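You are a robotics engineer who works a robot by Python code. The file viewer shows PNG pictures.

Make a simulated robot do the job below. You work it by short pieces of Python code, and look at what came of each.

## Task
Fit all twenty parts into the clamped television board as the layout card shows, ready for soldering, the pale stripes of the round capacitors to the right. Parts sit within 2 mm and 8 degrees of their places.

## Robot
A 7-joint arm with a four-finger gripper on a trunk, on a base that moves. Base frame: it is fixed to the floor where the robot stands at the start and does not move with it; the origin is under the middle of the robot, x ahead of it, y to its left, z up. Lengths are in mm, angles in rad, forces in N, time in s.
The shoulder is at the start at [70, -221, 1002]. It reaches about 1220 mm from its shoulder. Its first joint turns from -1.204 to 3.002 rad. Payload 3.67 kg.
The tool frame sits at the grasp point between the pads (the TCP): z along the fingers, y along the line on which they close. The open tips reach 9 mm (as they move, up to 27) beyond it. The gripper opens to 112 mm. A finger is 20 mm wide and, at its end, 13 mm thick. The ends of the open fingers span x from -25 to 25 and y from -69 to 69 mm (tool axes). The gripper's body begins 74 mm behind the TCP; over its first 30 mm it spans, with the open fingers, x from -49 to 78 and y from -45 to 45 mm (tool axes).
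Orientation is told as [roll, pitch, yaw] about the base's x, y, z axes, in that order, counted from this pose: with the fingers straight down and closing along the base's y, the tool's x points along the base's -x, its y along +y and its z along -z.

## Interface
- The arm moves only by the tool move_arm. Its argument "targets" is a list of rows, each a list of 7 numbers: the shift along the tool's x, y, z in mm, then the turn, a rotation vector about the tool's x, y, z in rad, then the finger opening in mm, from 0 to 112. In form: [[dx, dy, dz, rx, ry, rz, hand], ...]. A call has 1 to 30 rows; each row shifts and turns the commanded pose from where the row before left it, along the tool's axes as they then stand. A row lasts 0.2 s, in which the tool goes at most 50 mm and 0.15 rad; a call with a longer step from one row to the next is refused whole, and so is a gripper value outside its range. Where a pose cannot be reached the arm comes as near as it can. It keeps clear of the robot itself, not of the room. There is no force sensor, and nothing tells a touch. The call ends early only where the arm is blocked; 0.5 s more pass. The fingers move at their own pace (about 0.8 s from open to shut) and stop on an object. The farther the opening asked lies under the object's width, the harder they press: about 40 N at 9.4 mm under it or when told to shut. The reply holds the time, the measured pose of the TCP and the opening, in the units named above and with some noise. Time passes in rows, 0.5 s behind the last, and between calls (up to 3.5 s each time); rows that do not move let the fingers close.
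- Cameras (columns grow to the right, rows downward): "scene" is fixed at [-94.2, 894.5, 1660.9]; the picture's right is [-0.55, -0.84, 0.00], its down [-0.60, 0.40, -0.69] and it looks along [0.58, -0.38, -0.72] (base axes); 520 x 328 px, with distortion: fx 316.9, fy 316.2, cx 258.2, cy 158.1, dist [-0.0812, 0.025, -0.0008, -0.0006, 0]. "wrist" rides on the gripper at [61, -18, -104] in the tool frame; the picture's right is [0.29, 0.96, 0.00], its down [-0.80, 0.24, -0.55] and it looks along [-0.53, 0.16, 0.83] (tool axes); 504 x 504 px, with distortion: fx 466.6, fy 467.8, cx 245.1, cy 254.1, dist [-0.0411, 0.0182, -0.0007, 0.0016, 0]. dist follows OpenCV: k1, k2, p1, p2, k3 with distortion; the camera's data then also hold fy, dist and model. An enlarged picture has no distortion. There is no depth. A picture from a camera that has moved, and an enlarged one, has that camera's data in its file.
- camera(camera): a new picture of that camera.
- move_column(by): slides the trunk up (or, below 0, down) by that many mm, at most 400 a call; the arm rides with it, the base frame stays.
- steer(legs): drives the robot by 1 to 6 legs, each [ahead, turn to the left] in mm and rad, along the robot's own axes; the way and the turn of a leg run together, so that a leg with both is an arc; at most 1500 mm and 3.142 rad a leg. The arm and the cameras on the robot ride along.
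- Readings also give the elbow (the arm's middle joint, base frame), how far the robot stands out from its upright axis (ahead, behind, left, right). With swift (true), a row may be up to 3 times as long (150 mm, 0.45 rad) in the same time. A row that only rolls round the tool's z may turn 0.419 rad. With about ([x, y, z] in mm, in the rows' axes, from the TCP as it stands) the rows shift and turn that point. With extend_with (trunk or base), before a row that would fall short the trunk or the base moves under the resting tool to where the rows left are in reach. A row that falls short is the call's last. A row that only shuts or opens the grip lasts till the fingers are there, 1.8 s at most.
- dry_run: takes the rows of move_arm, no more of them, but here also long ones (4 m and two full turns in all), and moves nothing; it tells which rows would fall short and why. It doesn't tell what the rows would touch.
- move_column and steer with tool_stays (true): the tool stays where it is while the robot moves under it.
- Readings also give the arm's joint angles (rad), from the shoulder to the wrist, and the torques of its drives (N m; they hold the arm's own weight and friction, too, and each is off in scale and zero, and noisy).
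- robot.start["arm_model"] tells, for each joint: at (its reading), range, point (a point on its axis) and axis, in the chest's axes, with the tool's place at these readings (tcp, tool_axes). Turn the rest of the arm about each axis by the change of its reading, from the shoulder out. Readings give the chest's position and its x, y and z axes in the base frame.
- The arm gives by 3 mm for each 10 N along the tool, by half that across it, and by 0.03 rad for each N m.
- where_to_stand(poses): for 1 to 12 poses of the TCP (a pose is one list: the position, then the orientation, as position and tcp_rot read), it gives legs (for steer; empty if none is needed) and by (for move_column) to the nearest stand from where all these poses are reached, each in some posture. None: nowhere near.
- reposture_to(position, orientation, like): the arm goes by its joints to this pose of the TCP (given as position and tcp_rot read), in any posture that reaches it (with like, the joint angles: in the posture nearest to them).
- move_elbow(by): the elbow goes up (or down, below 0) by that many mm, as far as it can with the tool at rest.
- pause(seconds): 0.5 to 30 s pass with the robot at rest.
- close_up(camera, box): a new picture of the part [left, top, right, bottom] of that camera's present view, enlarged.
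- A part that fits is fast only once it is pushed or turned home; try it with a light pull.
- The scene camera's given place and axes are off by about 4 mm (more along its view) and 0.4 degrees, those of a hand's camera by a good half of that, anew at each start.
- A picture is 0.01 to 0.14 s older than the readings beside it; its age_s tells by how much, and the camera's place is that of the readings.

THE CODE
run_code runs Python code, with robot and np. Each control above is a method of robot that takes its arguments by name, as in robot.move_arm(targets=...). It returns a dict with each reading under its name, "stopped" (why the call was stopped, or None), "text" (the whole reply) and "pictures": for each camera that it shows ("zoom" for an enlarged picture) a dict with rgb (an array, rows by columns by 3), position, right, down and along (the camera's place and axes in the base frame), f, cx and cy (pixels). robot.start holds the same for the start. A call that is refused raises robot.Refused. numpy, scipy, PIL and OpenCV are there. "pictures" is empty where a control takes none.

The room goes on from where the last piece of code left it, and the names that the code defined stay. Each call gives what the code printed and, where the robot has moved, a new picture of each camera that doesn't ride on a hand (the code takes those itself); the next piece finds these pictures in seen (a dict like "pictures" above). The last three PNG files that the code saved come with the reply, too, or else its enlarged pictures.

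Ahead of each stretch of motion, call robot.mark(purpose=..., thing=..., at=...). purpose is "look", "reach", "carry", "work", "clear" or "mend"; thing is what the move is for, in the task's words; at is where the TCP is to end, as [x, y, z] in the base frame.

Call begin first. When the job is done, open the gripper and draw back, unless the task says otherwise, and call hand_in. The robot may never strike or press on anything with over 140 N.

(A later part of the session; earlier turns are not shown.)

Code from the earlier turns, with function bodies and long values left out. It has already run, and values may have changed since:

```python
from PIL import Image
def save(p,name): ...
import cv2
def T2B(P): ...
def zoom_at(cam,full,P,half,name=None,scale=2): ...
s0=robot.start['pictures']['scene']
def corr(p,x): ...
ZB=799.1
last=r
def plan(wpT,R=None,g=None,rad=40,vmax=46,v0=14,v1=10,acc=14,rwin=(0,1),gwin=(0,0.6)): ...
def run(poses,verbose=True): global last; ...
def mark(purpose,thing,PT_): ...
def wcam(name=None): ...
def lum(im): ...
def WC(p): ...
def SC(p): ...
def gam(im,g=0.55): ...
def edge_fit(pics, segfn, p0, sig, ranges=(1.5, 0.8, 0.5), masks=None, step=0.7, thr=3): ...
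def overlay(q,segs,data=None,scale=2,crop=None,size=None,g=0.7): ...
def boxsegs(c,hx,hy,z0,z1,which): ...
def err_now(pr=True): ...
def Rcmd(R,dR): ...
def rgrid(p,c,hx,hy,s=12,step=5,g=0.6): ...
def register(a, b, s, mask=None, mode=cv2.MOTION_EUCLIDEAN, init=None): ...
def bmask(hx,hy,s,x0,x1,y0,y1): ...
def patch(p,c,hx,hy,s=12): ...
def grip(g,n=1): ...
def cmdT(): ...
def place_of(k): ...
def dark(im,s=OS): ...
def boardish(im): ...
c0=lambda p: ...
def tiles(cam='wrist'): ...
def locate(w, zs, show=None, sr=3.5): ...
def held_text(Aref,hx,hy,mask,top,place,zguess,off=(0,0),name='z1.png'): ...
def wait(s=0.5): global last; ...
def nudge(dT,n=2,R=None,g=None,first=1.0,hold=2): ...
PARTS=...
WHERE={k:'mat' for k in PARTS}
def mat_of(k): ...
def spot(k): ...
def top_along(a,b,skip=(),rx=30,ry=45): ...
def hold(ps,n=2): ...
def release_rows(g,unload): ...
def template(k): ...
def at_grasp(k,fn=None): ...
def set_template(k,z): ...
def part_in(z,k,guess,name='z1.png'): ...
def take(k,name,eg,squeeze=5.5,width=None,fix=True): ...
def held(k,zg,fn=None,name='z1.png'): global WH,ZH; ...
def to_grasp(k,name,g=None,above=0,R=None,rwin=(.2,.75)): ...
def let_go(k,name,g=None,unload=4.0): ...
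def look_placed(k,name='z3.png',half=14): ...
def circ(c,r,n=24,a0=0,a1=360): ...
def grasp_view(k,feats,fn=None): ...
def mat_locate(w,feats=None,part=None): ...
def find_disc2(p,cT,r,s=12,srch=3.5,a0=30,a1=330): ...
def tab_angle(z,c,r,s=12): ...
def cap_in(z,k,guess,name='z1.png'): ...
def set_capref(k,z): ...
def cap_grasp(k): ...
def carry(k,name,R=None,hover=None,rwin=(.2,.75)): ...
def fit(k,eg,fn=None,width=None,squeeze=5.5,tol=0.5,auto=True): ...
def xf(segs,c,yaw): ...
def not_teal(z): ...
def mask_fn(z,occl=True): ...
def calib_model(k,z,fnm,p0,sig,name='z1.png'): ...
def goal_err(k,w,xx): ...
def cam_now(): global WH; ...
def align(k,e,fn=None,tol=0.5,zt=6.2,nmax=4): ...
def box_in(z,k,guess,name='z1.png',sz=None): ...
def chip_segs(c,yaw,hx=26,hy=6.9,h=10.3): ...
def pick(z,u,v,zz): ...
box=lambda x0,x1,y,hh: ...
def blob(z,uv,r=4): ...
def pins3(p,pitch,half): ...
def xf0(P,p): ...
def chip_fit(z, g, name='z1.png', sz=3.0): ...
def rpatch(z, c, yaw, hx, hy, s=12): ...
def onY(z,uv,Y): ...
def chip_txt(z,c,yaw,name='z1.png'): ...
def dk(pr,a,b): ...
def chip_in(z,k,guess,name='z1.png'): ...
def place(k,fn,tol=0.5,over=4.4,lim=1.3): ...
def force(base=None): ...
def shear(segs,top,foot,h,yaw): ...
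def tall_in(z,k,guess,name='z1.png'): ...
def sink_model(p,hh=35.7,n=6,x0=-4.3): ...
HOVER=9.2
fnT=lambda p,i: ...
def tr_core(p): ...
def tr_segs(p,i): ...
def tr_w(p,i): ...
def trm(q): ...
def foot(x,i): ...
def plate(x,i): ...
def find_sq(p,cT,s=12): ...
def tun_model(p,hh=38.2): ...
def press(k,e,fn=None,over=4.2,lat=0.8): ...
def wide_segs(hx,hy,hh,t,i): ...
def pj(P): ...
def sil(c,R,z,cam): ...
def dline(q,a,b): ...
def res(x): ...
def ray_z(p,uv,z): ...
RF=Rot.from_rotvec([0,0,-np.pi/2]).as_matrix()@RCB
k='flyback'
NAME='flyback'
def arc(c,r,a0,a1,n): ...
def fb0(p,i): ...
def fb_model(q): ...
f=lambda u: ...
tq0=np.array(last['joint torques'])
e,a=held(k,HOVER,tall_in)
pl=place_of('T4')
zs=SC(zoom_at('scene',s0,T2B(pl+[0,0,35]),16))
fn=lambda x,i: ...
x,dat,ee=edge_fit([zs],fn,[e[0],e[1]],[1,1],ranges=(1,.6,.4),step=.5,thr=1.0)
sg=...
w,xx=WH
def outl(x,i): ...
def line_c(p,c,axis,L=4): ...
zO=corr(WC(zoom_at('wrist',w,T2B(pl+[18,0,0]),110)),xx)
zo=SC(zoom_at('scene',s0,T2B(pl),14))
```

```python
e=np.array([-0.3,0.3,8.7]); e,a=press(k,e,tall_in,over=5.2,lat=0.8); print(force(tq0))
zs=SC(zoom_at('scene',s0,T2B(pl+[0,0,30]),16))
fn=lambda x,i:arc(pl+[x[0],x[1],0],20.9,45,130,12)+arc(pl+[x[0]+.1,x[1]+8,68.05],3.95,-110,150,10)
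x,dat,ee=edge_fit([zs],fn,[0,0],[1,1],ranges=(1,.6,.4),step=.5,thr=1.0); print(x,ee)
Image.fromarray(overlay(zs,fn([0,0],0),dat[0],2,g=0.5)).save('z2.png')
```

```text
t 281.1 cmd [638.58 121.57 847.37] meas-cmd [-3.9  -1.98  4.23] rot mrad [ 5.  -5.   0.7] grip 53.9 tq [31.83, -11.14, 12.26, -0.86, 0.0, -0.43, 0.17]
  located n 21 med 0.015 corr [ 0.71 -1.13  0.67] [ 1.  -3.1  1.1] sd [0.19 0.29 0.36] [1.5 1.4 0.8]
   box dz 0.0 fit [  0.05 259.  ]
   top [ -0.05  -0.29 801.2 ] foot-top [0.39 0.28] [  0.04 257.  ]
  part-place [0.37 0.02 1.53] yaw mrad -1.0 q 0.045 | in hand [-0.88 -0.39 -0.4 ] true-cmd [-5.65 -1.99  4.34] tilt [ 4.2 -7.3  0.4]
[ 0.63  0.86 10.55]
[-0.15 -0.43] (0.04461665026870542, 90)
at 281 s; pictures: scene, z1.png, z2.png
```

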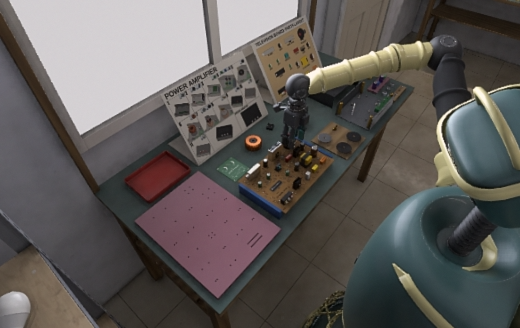

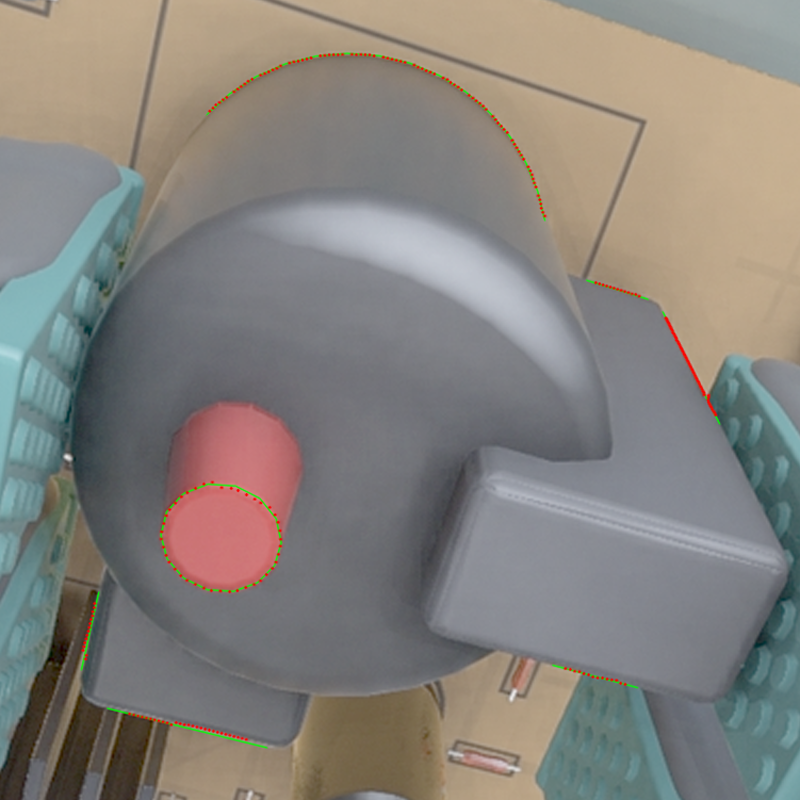

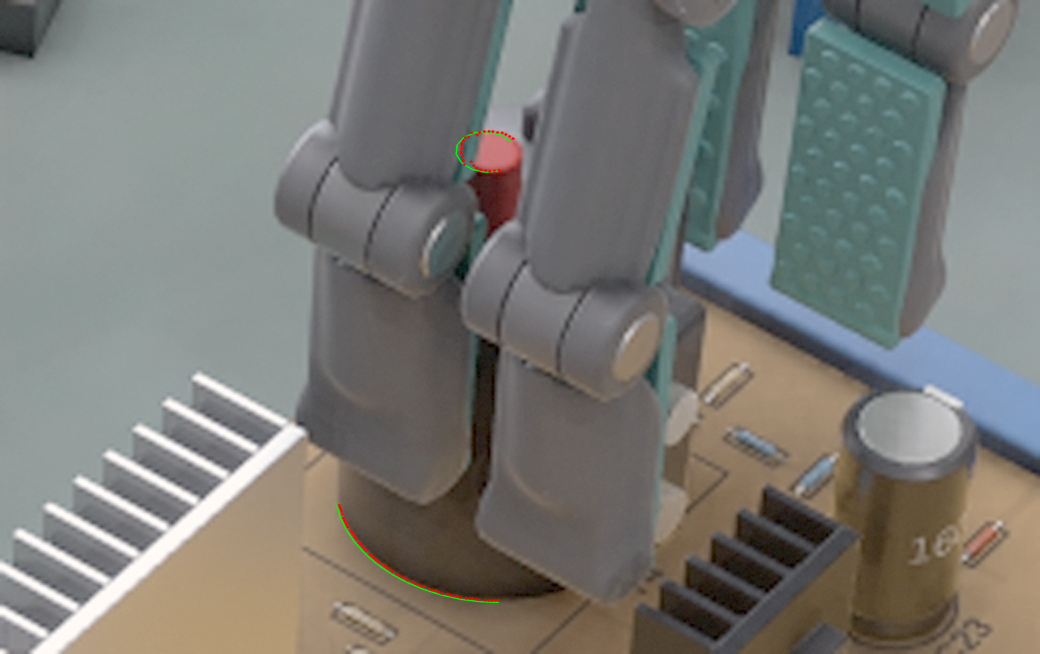

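```python
nudge([0,0,-2.2],2,hold=1); e,a=held(k,0,tall_in); print(force(tq0))
zs=SC(zoom_at('scene',s0,T2B(pl+[0,0,30]),16))
x,dat,ee=edge_fit([zs],fn,[0,0],[1,1],ranges=(1,.6,.4),step=.5,thr=1.0); print(x,ee)
Image.fromarray(overlay(zs,fn([0,0],0),dat[0],2,g=0.5)).save('z2.png')
```

```text
t 281.8 cmd [638.58 121.57 845.17] meas-cmd [-3.78 -1.91  6.03] rot mrad [ 3.  -6.   0.7] grip 53.9 tq [28.04, -11.72, 9.47, 0.34, 0.01, -0.79, 0.17]
  located n 21 med 0.015 corr [ 0.75 -1.09  0.52] [ 1.  -2.3  1. ] sd [0.17 0.28 0.24] [1.5 1.2 0.6]
   box dz 0.01 fit [  0.05 259.  ]
   top [  0.01  -0.2  800.66] foot-top [0.3  0.16] [  0.04 257.  ]
  part-place [ 0.33 -0.03  1.  ] yaw mrad -1.5 q 0.045 | in hand [-0.7  -0.29 -0.36] true-cmd [-5.51 -1.93  6.04] tilt [ 2.8 -6.1  0.3]
[-0.14 -0.34 17.53]
[-0.38  0.  ] (0.055628111437939796, 90)
at 282 s; pictures: scene, z1.png, z2.png
```

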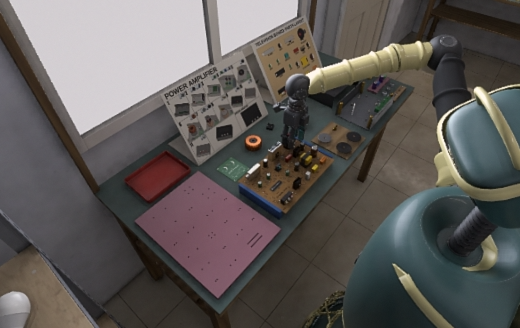

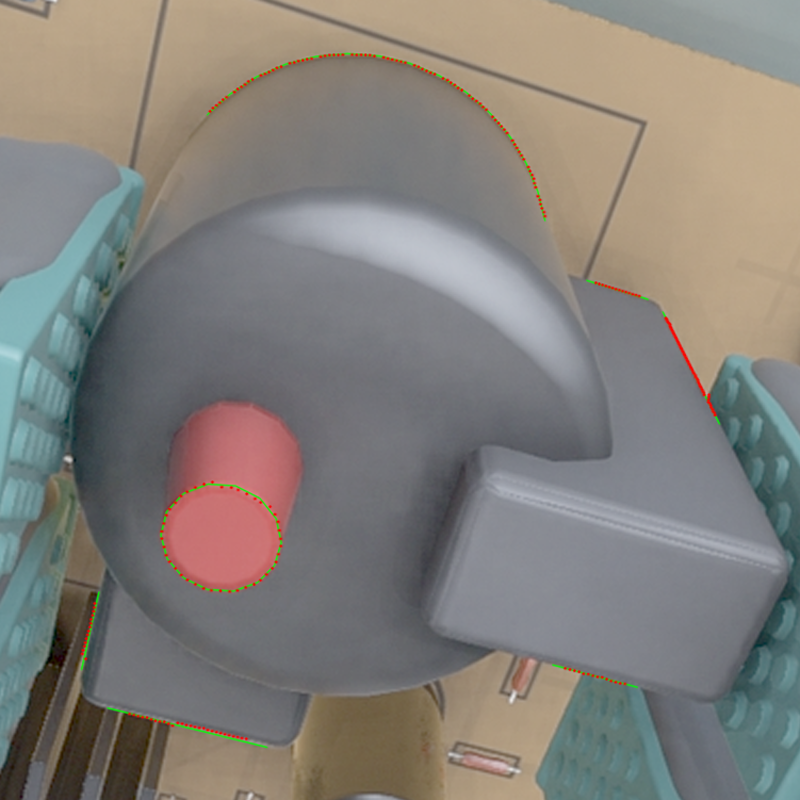

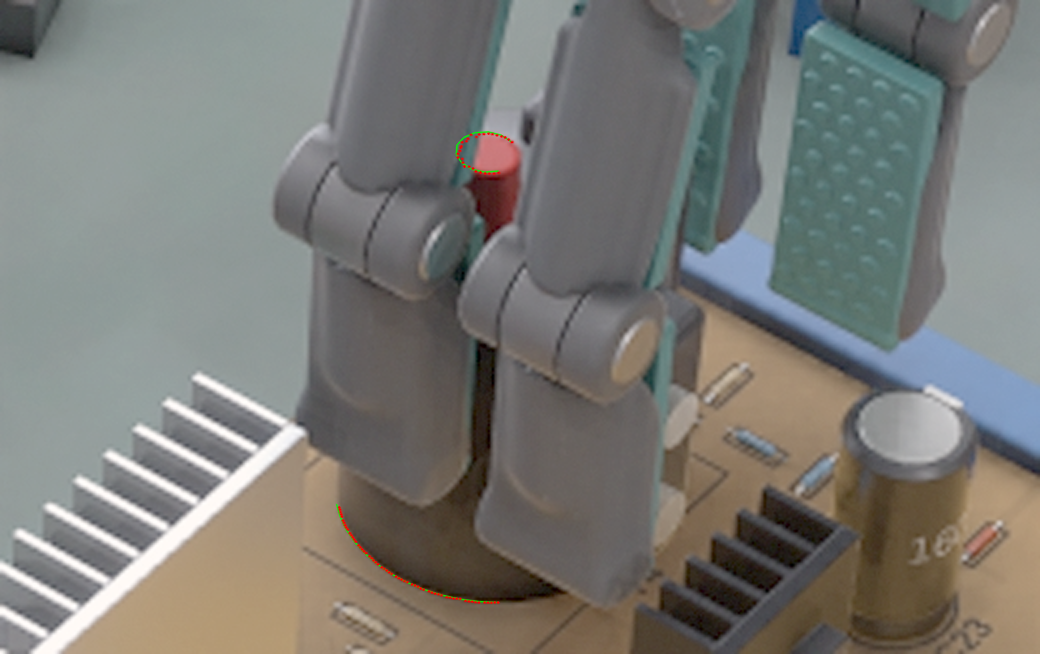

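```python
c=cmdT(); top=c+[0,0,150]
mark('clear',NAME,top)
run(release_rows(61,7.3),False); WHERE[k]='board'
run(plan([top],RF,85,v0=10,v1=8,acc=13,gwin=(.55,.9)))
w=wcam('z3.png')
zs=SC(zoom_at('scene',s0,T2B([575,165,ZB+20]),42,'z1.png'))
zs=SC(zoom_at('scene',s0,T2B([575,295,ZB+10]),45,'z2.png'))
```

```text
t 284.7 cmd [638.58 121.57 995.17] meas-cmd [-5.35 -3.32  0.23] rot mrad [1.  1.  0.7] grip 85.2 tq [35.28, -13.57, 15.8, -3.76, 0.06, -0.78, 0.1]
at 285 s; pictures: scene, z3.png, z1.png, z2.png
```

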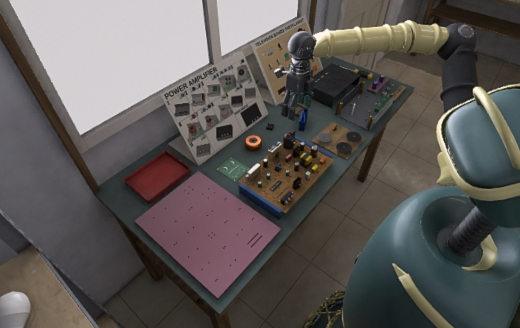

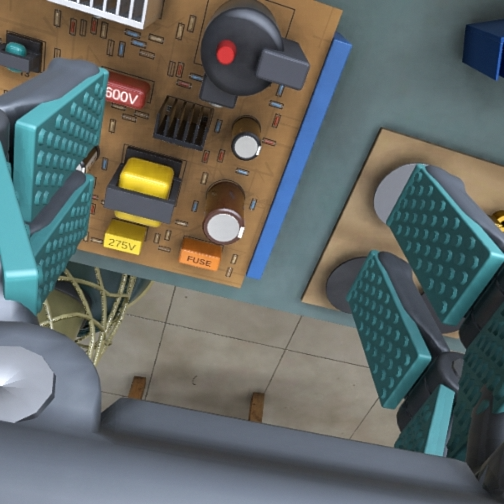

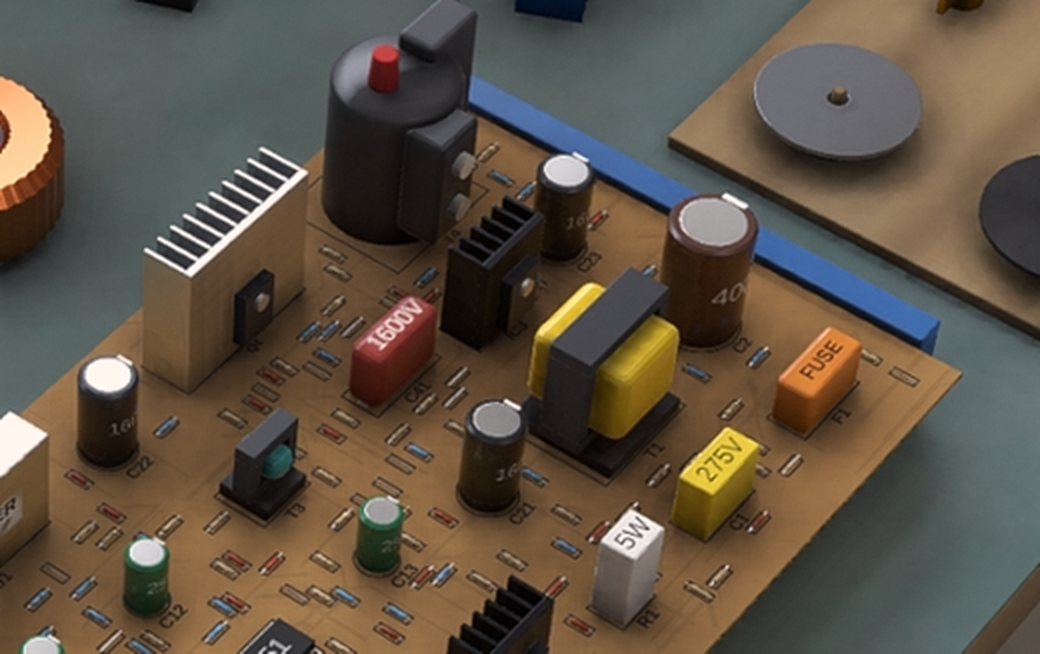

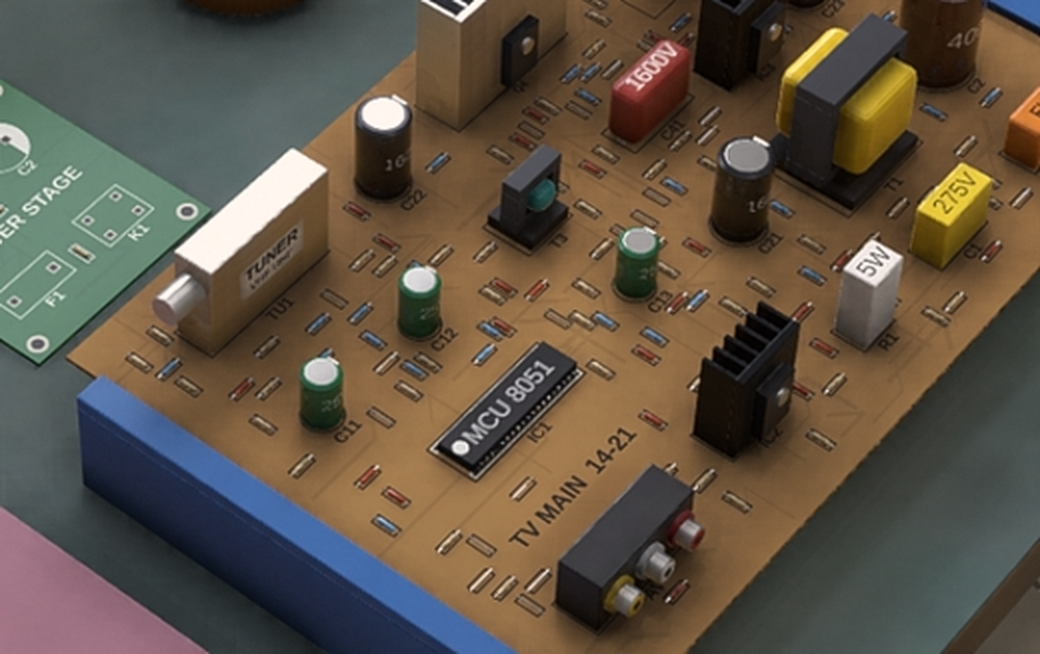

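```python
tilesF=[]
for kk,p in PARTS.items():
    c=place_of(p['k']); size=max(p['h'],p['ly'],p['w']); half=max(8,size*0.26)
    zs=SC(zoom_at('scene',s0,T2B(c+[0,0,p['h']/2]),half))
    if 'r' in p: sg=arc(c+[0,0,p['h']],p['r'],0,360,20)+arc(c,p['w']/2,50,190,10)
    elif kk=='flyback': sg=arc(c,21,45,150,12)+arc(c+[0,8,68],4,0,360,12)
    elif kk=='transformer': sg=boxsegs(c,7,21,c[2],c[2]+44,'tf tb tl tr')+boxsegs(c,18,18,c[2],c[2],'bf bl')
    elif kk=='driver': sg=boxsegs(c,p['w']/2,p['ly']/2,c[2],c[2],'bf bl')+boxsegs(c,3.5,11,c[2],c[2]+p['h'],'tf tb tl tr')
    else:
        cc=c+p.get('goff',0); sg=boxsegs(cc,p['w']/2,p['ly']/2,c[2],c[2]+p['h'],'tf tb tl tr bf bl')
    im=overlay(zs,sg,None,2,g=0.65); H_,W_=im.shape[:2]; im=cv2.resize(im[:,(W_-H_)//2:(W_+H_)//2],(400,400),interpolation=cv2.INTER_AREA).copy()
    cv2.putText(im,kk+' '+p['k'],(6,20),cv2.FONT_HERSHEY_SIMPLEX,.6,(255,255,0),2); tilesF.append(im)
tilesF+=[np.zeros_like(im)]*4
for n,(a_,b_,cols) in enumerate([(0,6,3),(6,12,3),(12,20,4)]):
    t=tilesF[a_:b_]; Image.fromarray(np.vstack([np.hstack(t[:cols]),np.hstack(t[cols:])])).save(f'z{n+1}.png')
```

```text
at 285 s; pictures: z1.png, z2.png, z3.png
```

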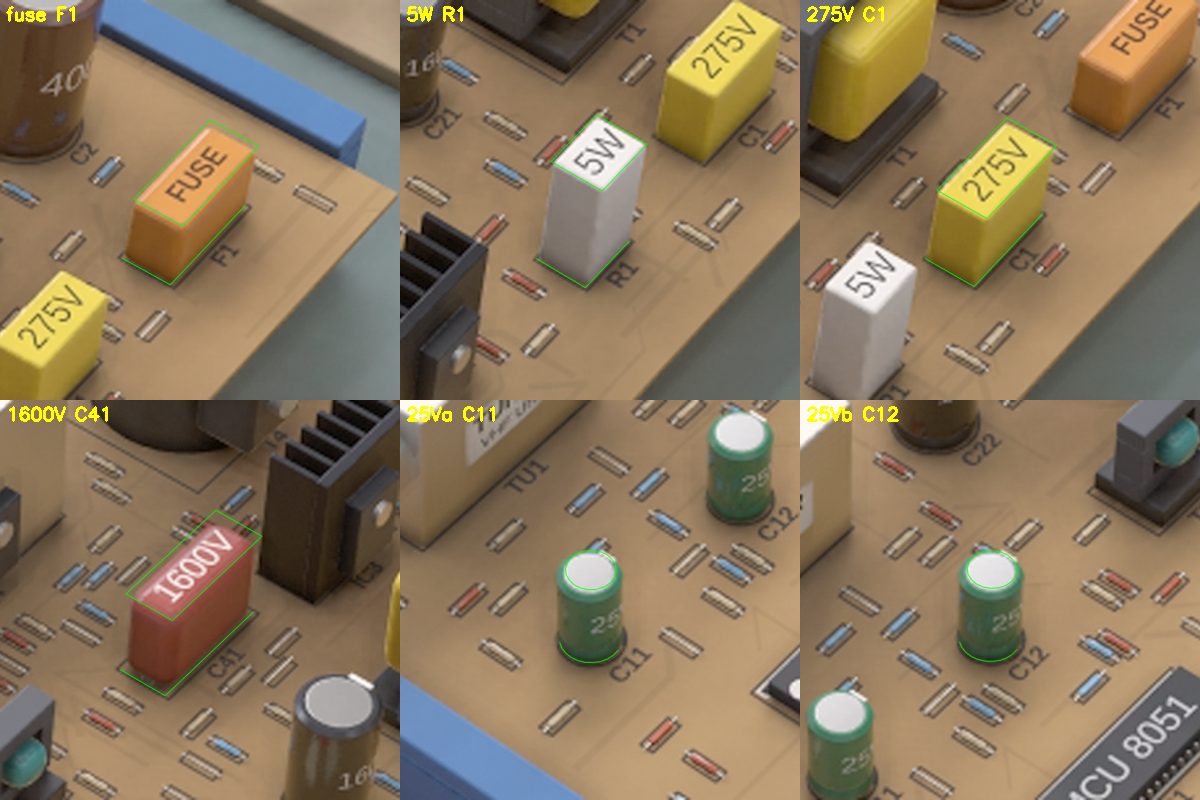

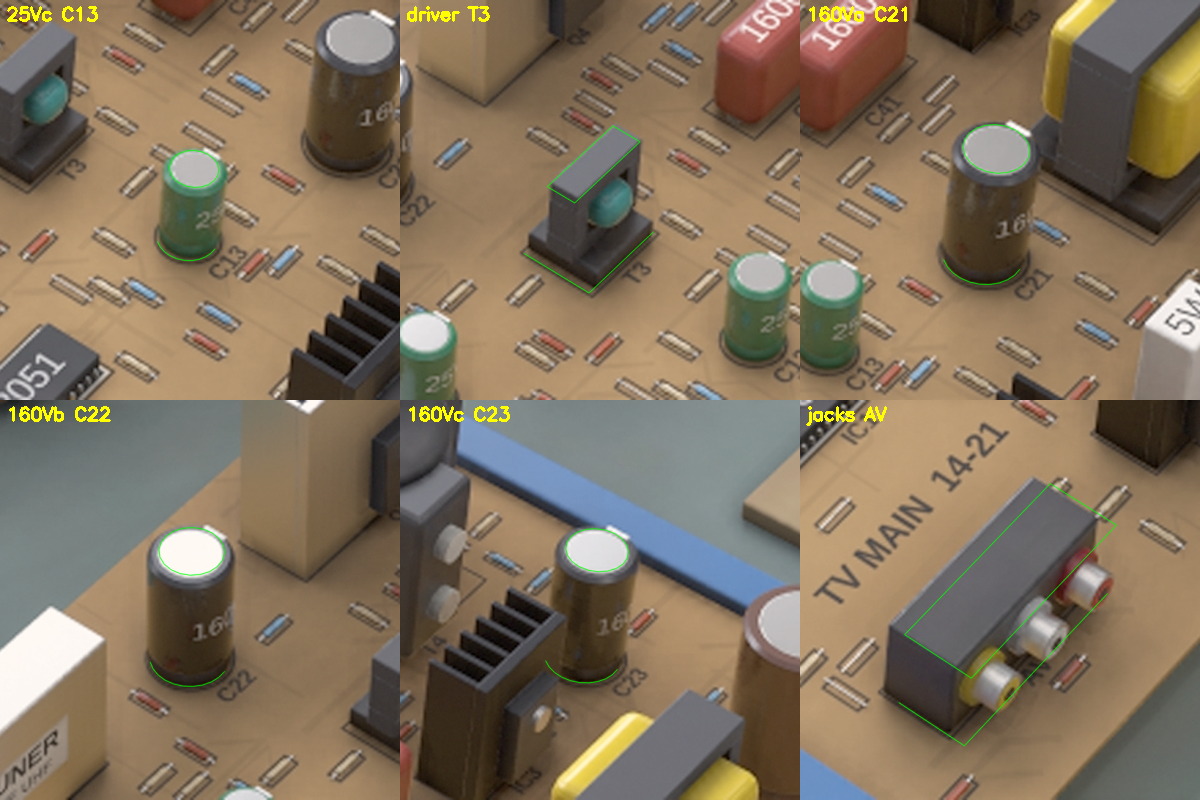

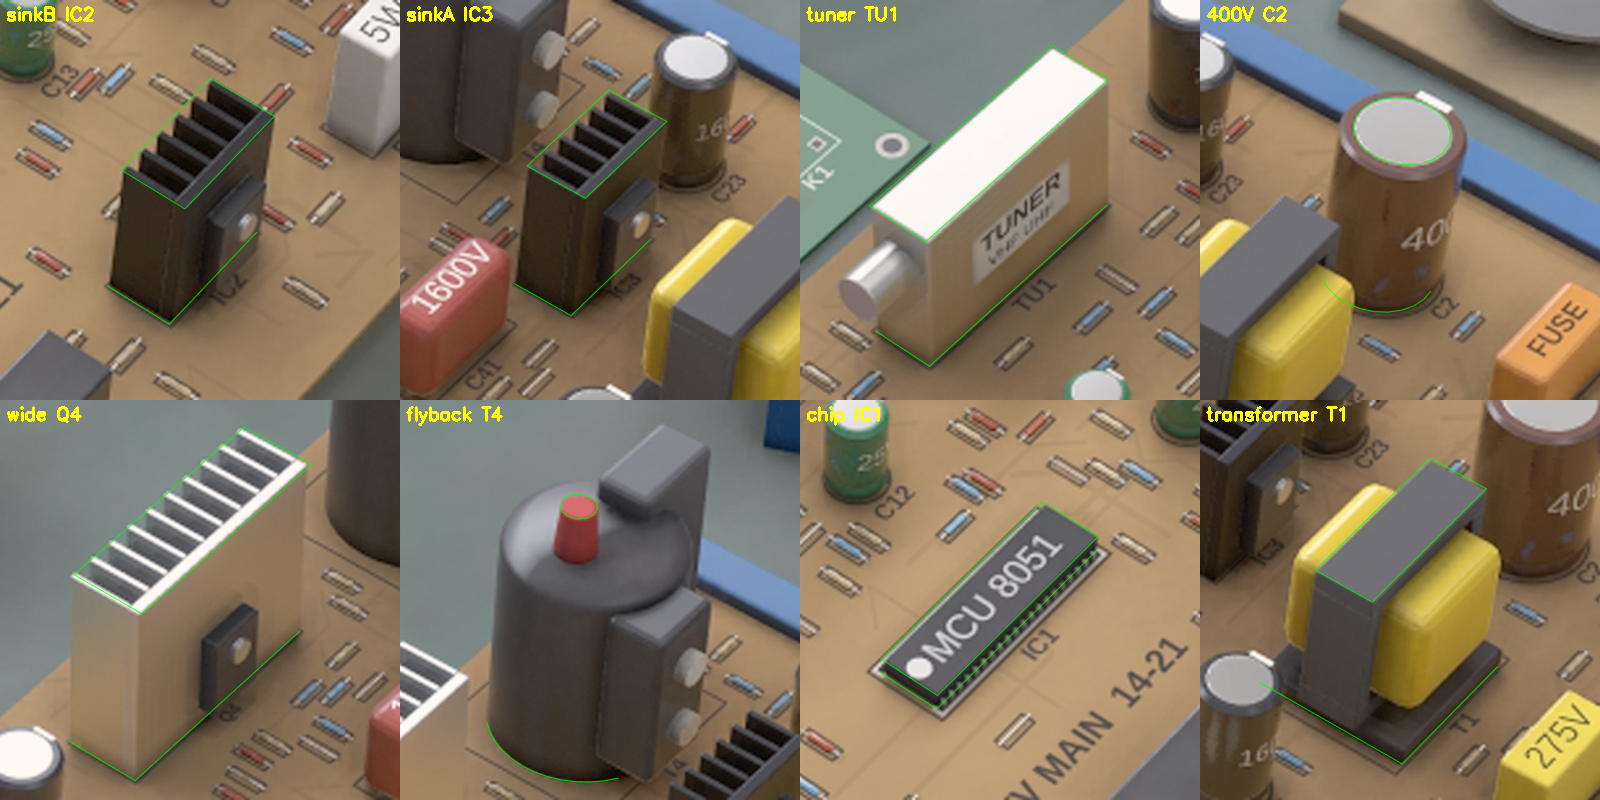

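```python
p=PARTS['jacks']; c=place_of('AV'); zs=SC(zoom_at('scene',s0,T2B(c+[0,0,10]),14))
Image.fromarray(overlay(zs,boxsegs(c,7.7,23,c[2],c[2]+21.5,'tf tb tl tr bf bl'),None,2,g=0.65)).save('z1.png')
now=robot.camera(camera='scene')['pictures']['scene']
A=np.asarray(s0['rgb'])[10:310,100:440]; B=np.asarray(now['rgb'])[10:310,100:440]
Image.fromarray(cv2.resize(np.hstack([gam(A,.75),gam(B,.75)]),None,fx=2.4,fy=2.4,interpolation=cv2.INTER_CUBIC)).save('z2.png')
```

```text
at 285 s; pictures: z1.png, z2.png
```

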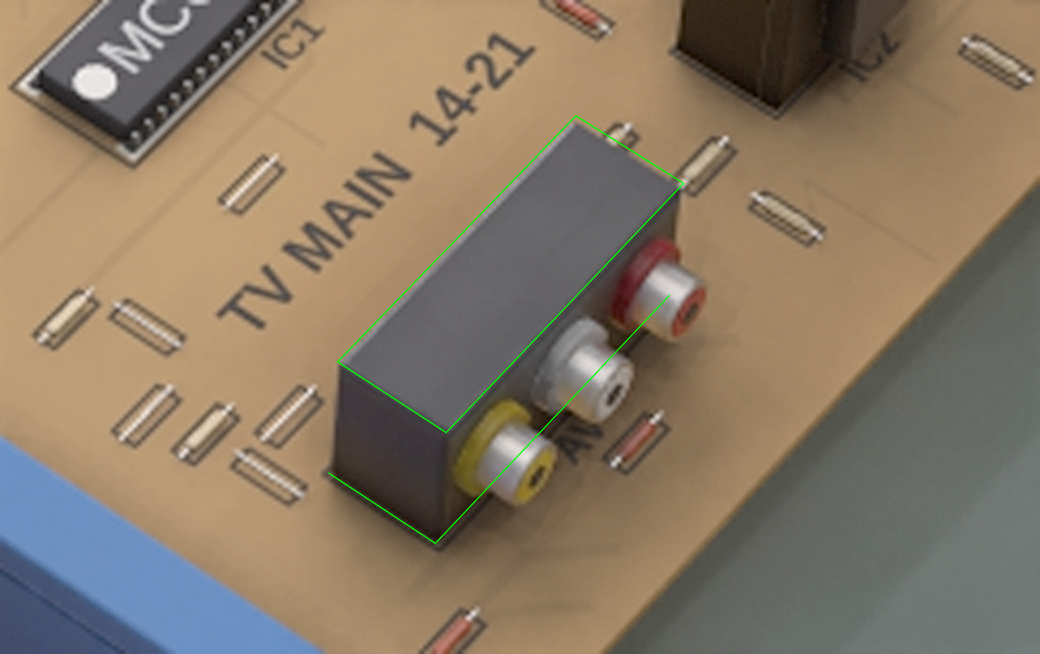

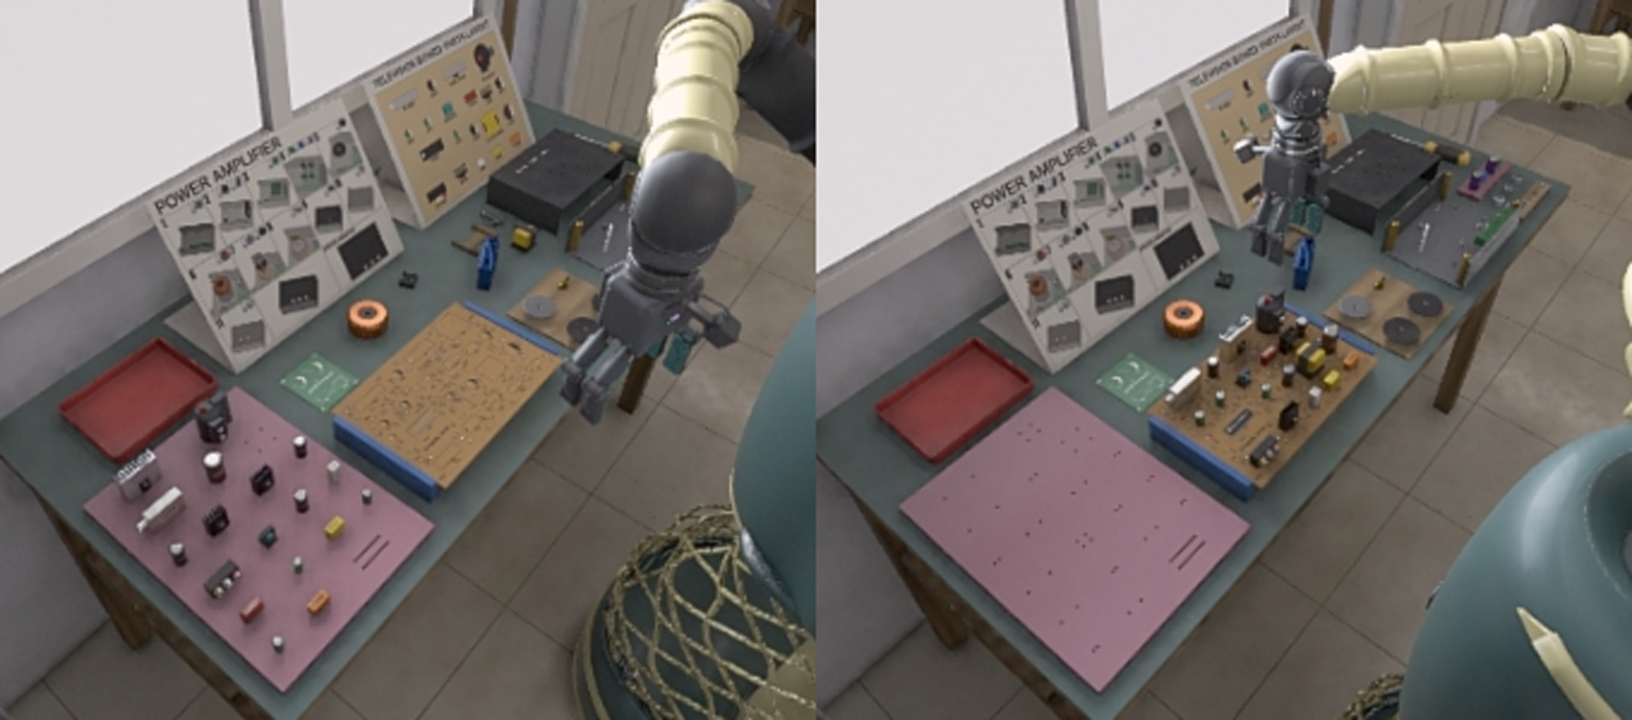

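Request:
hand_in()

```text
Handed in.
```

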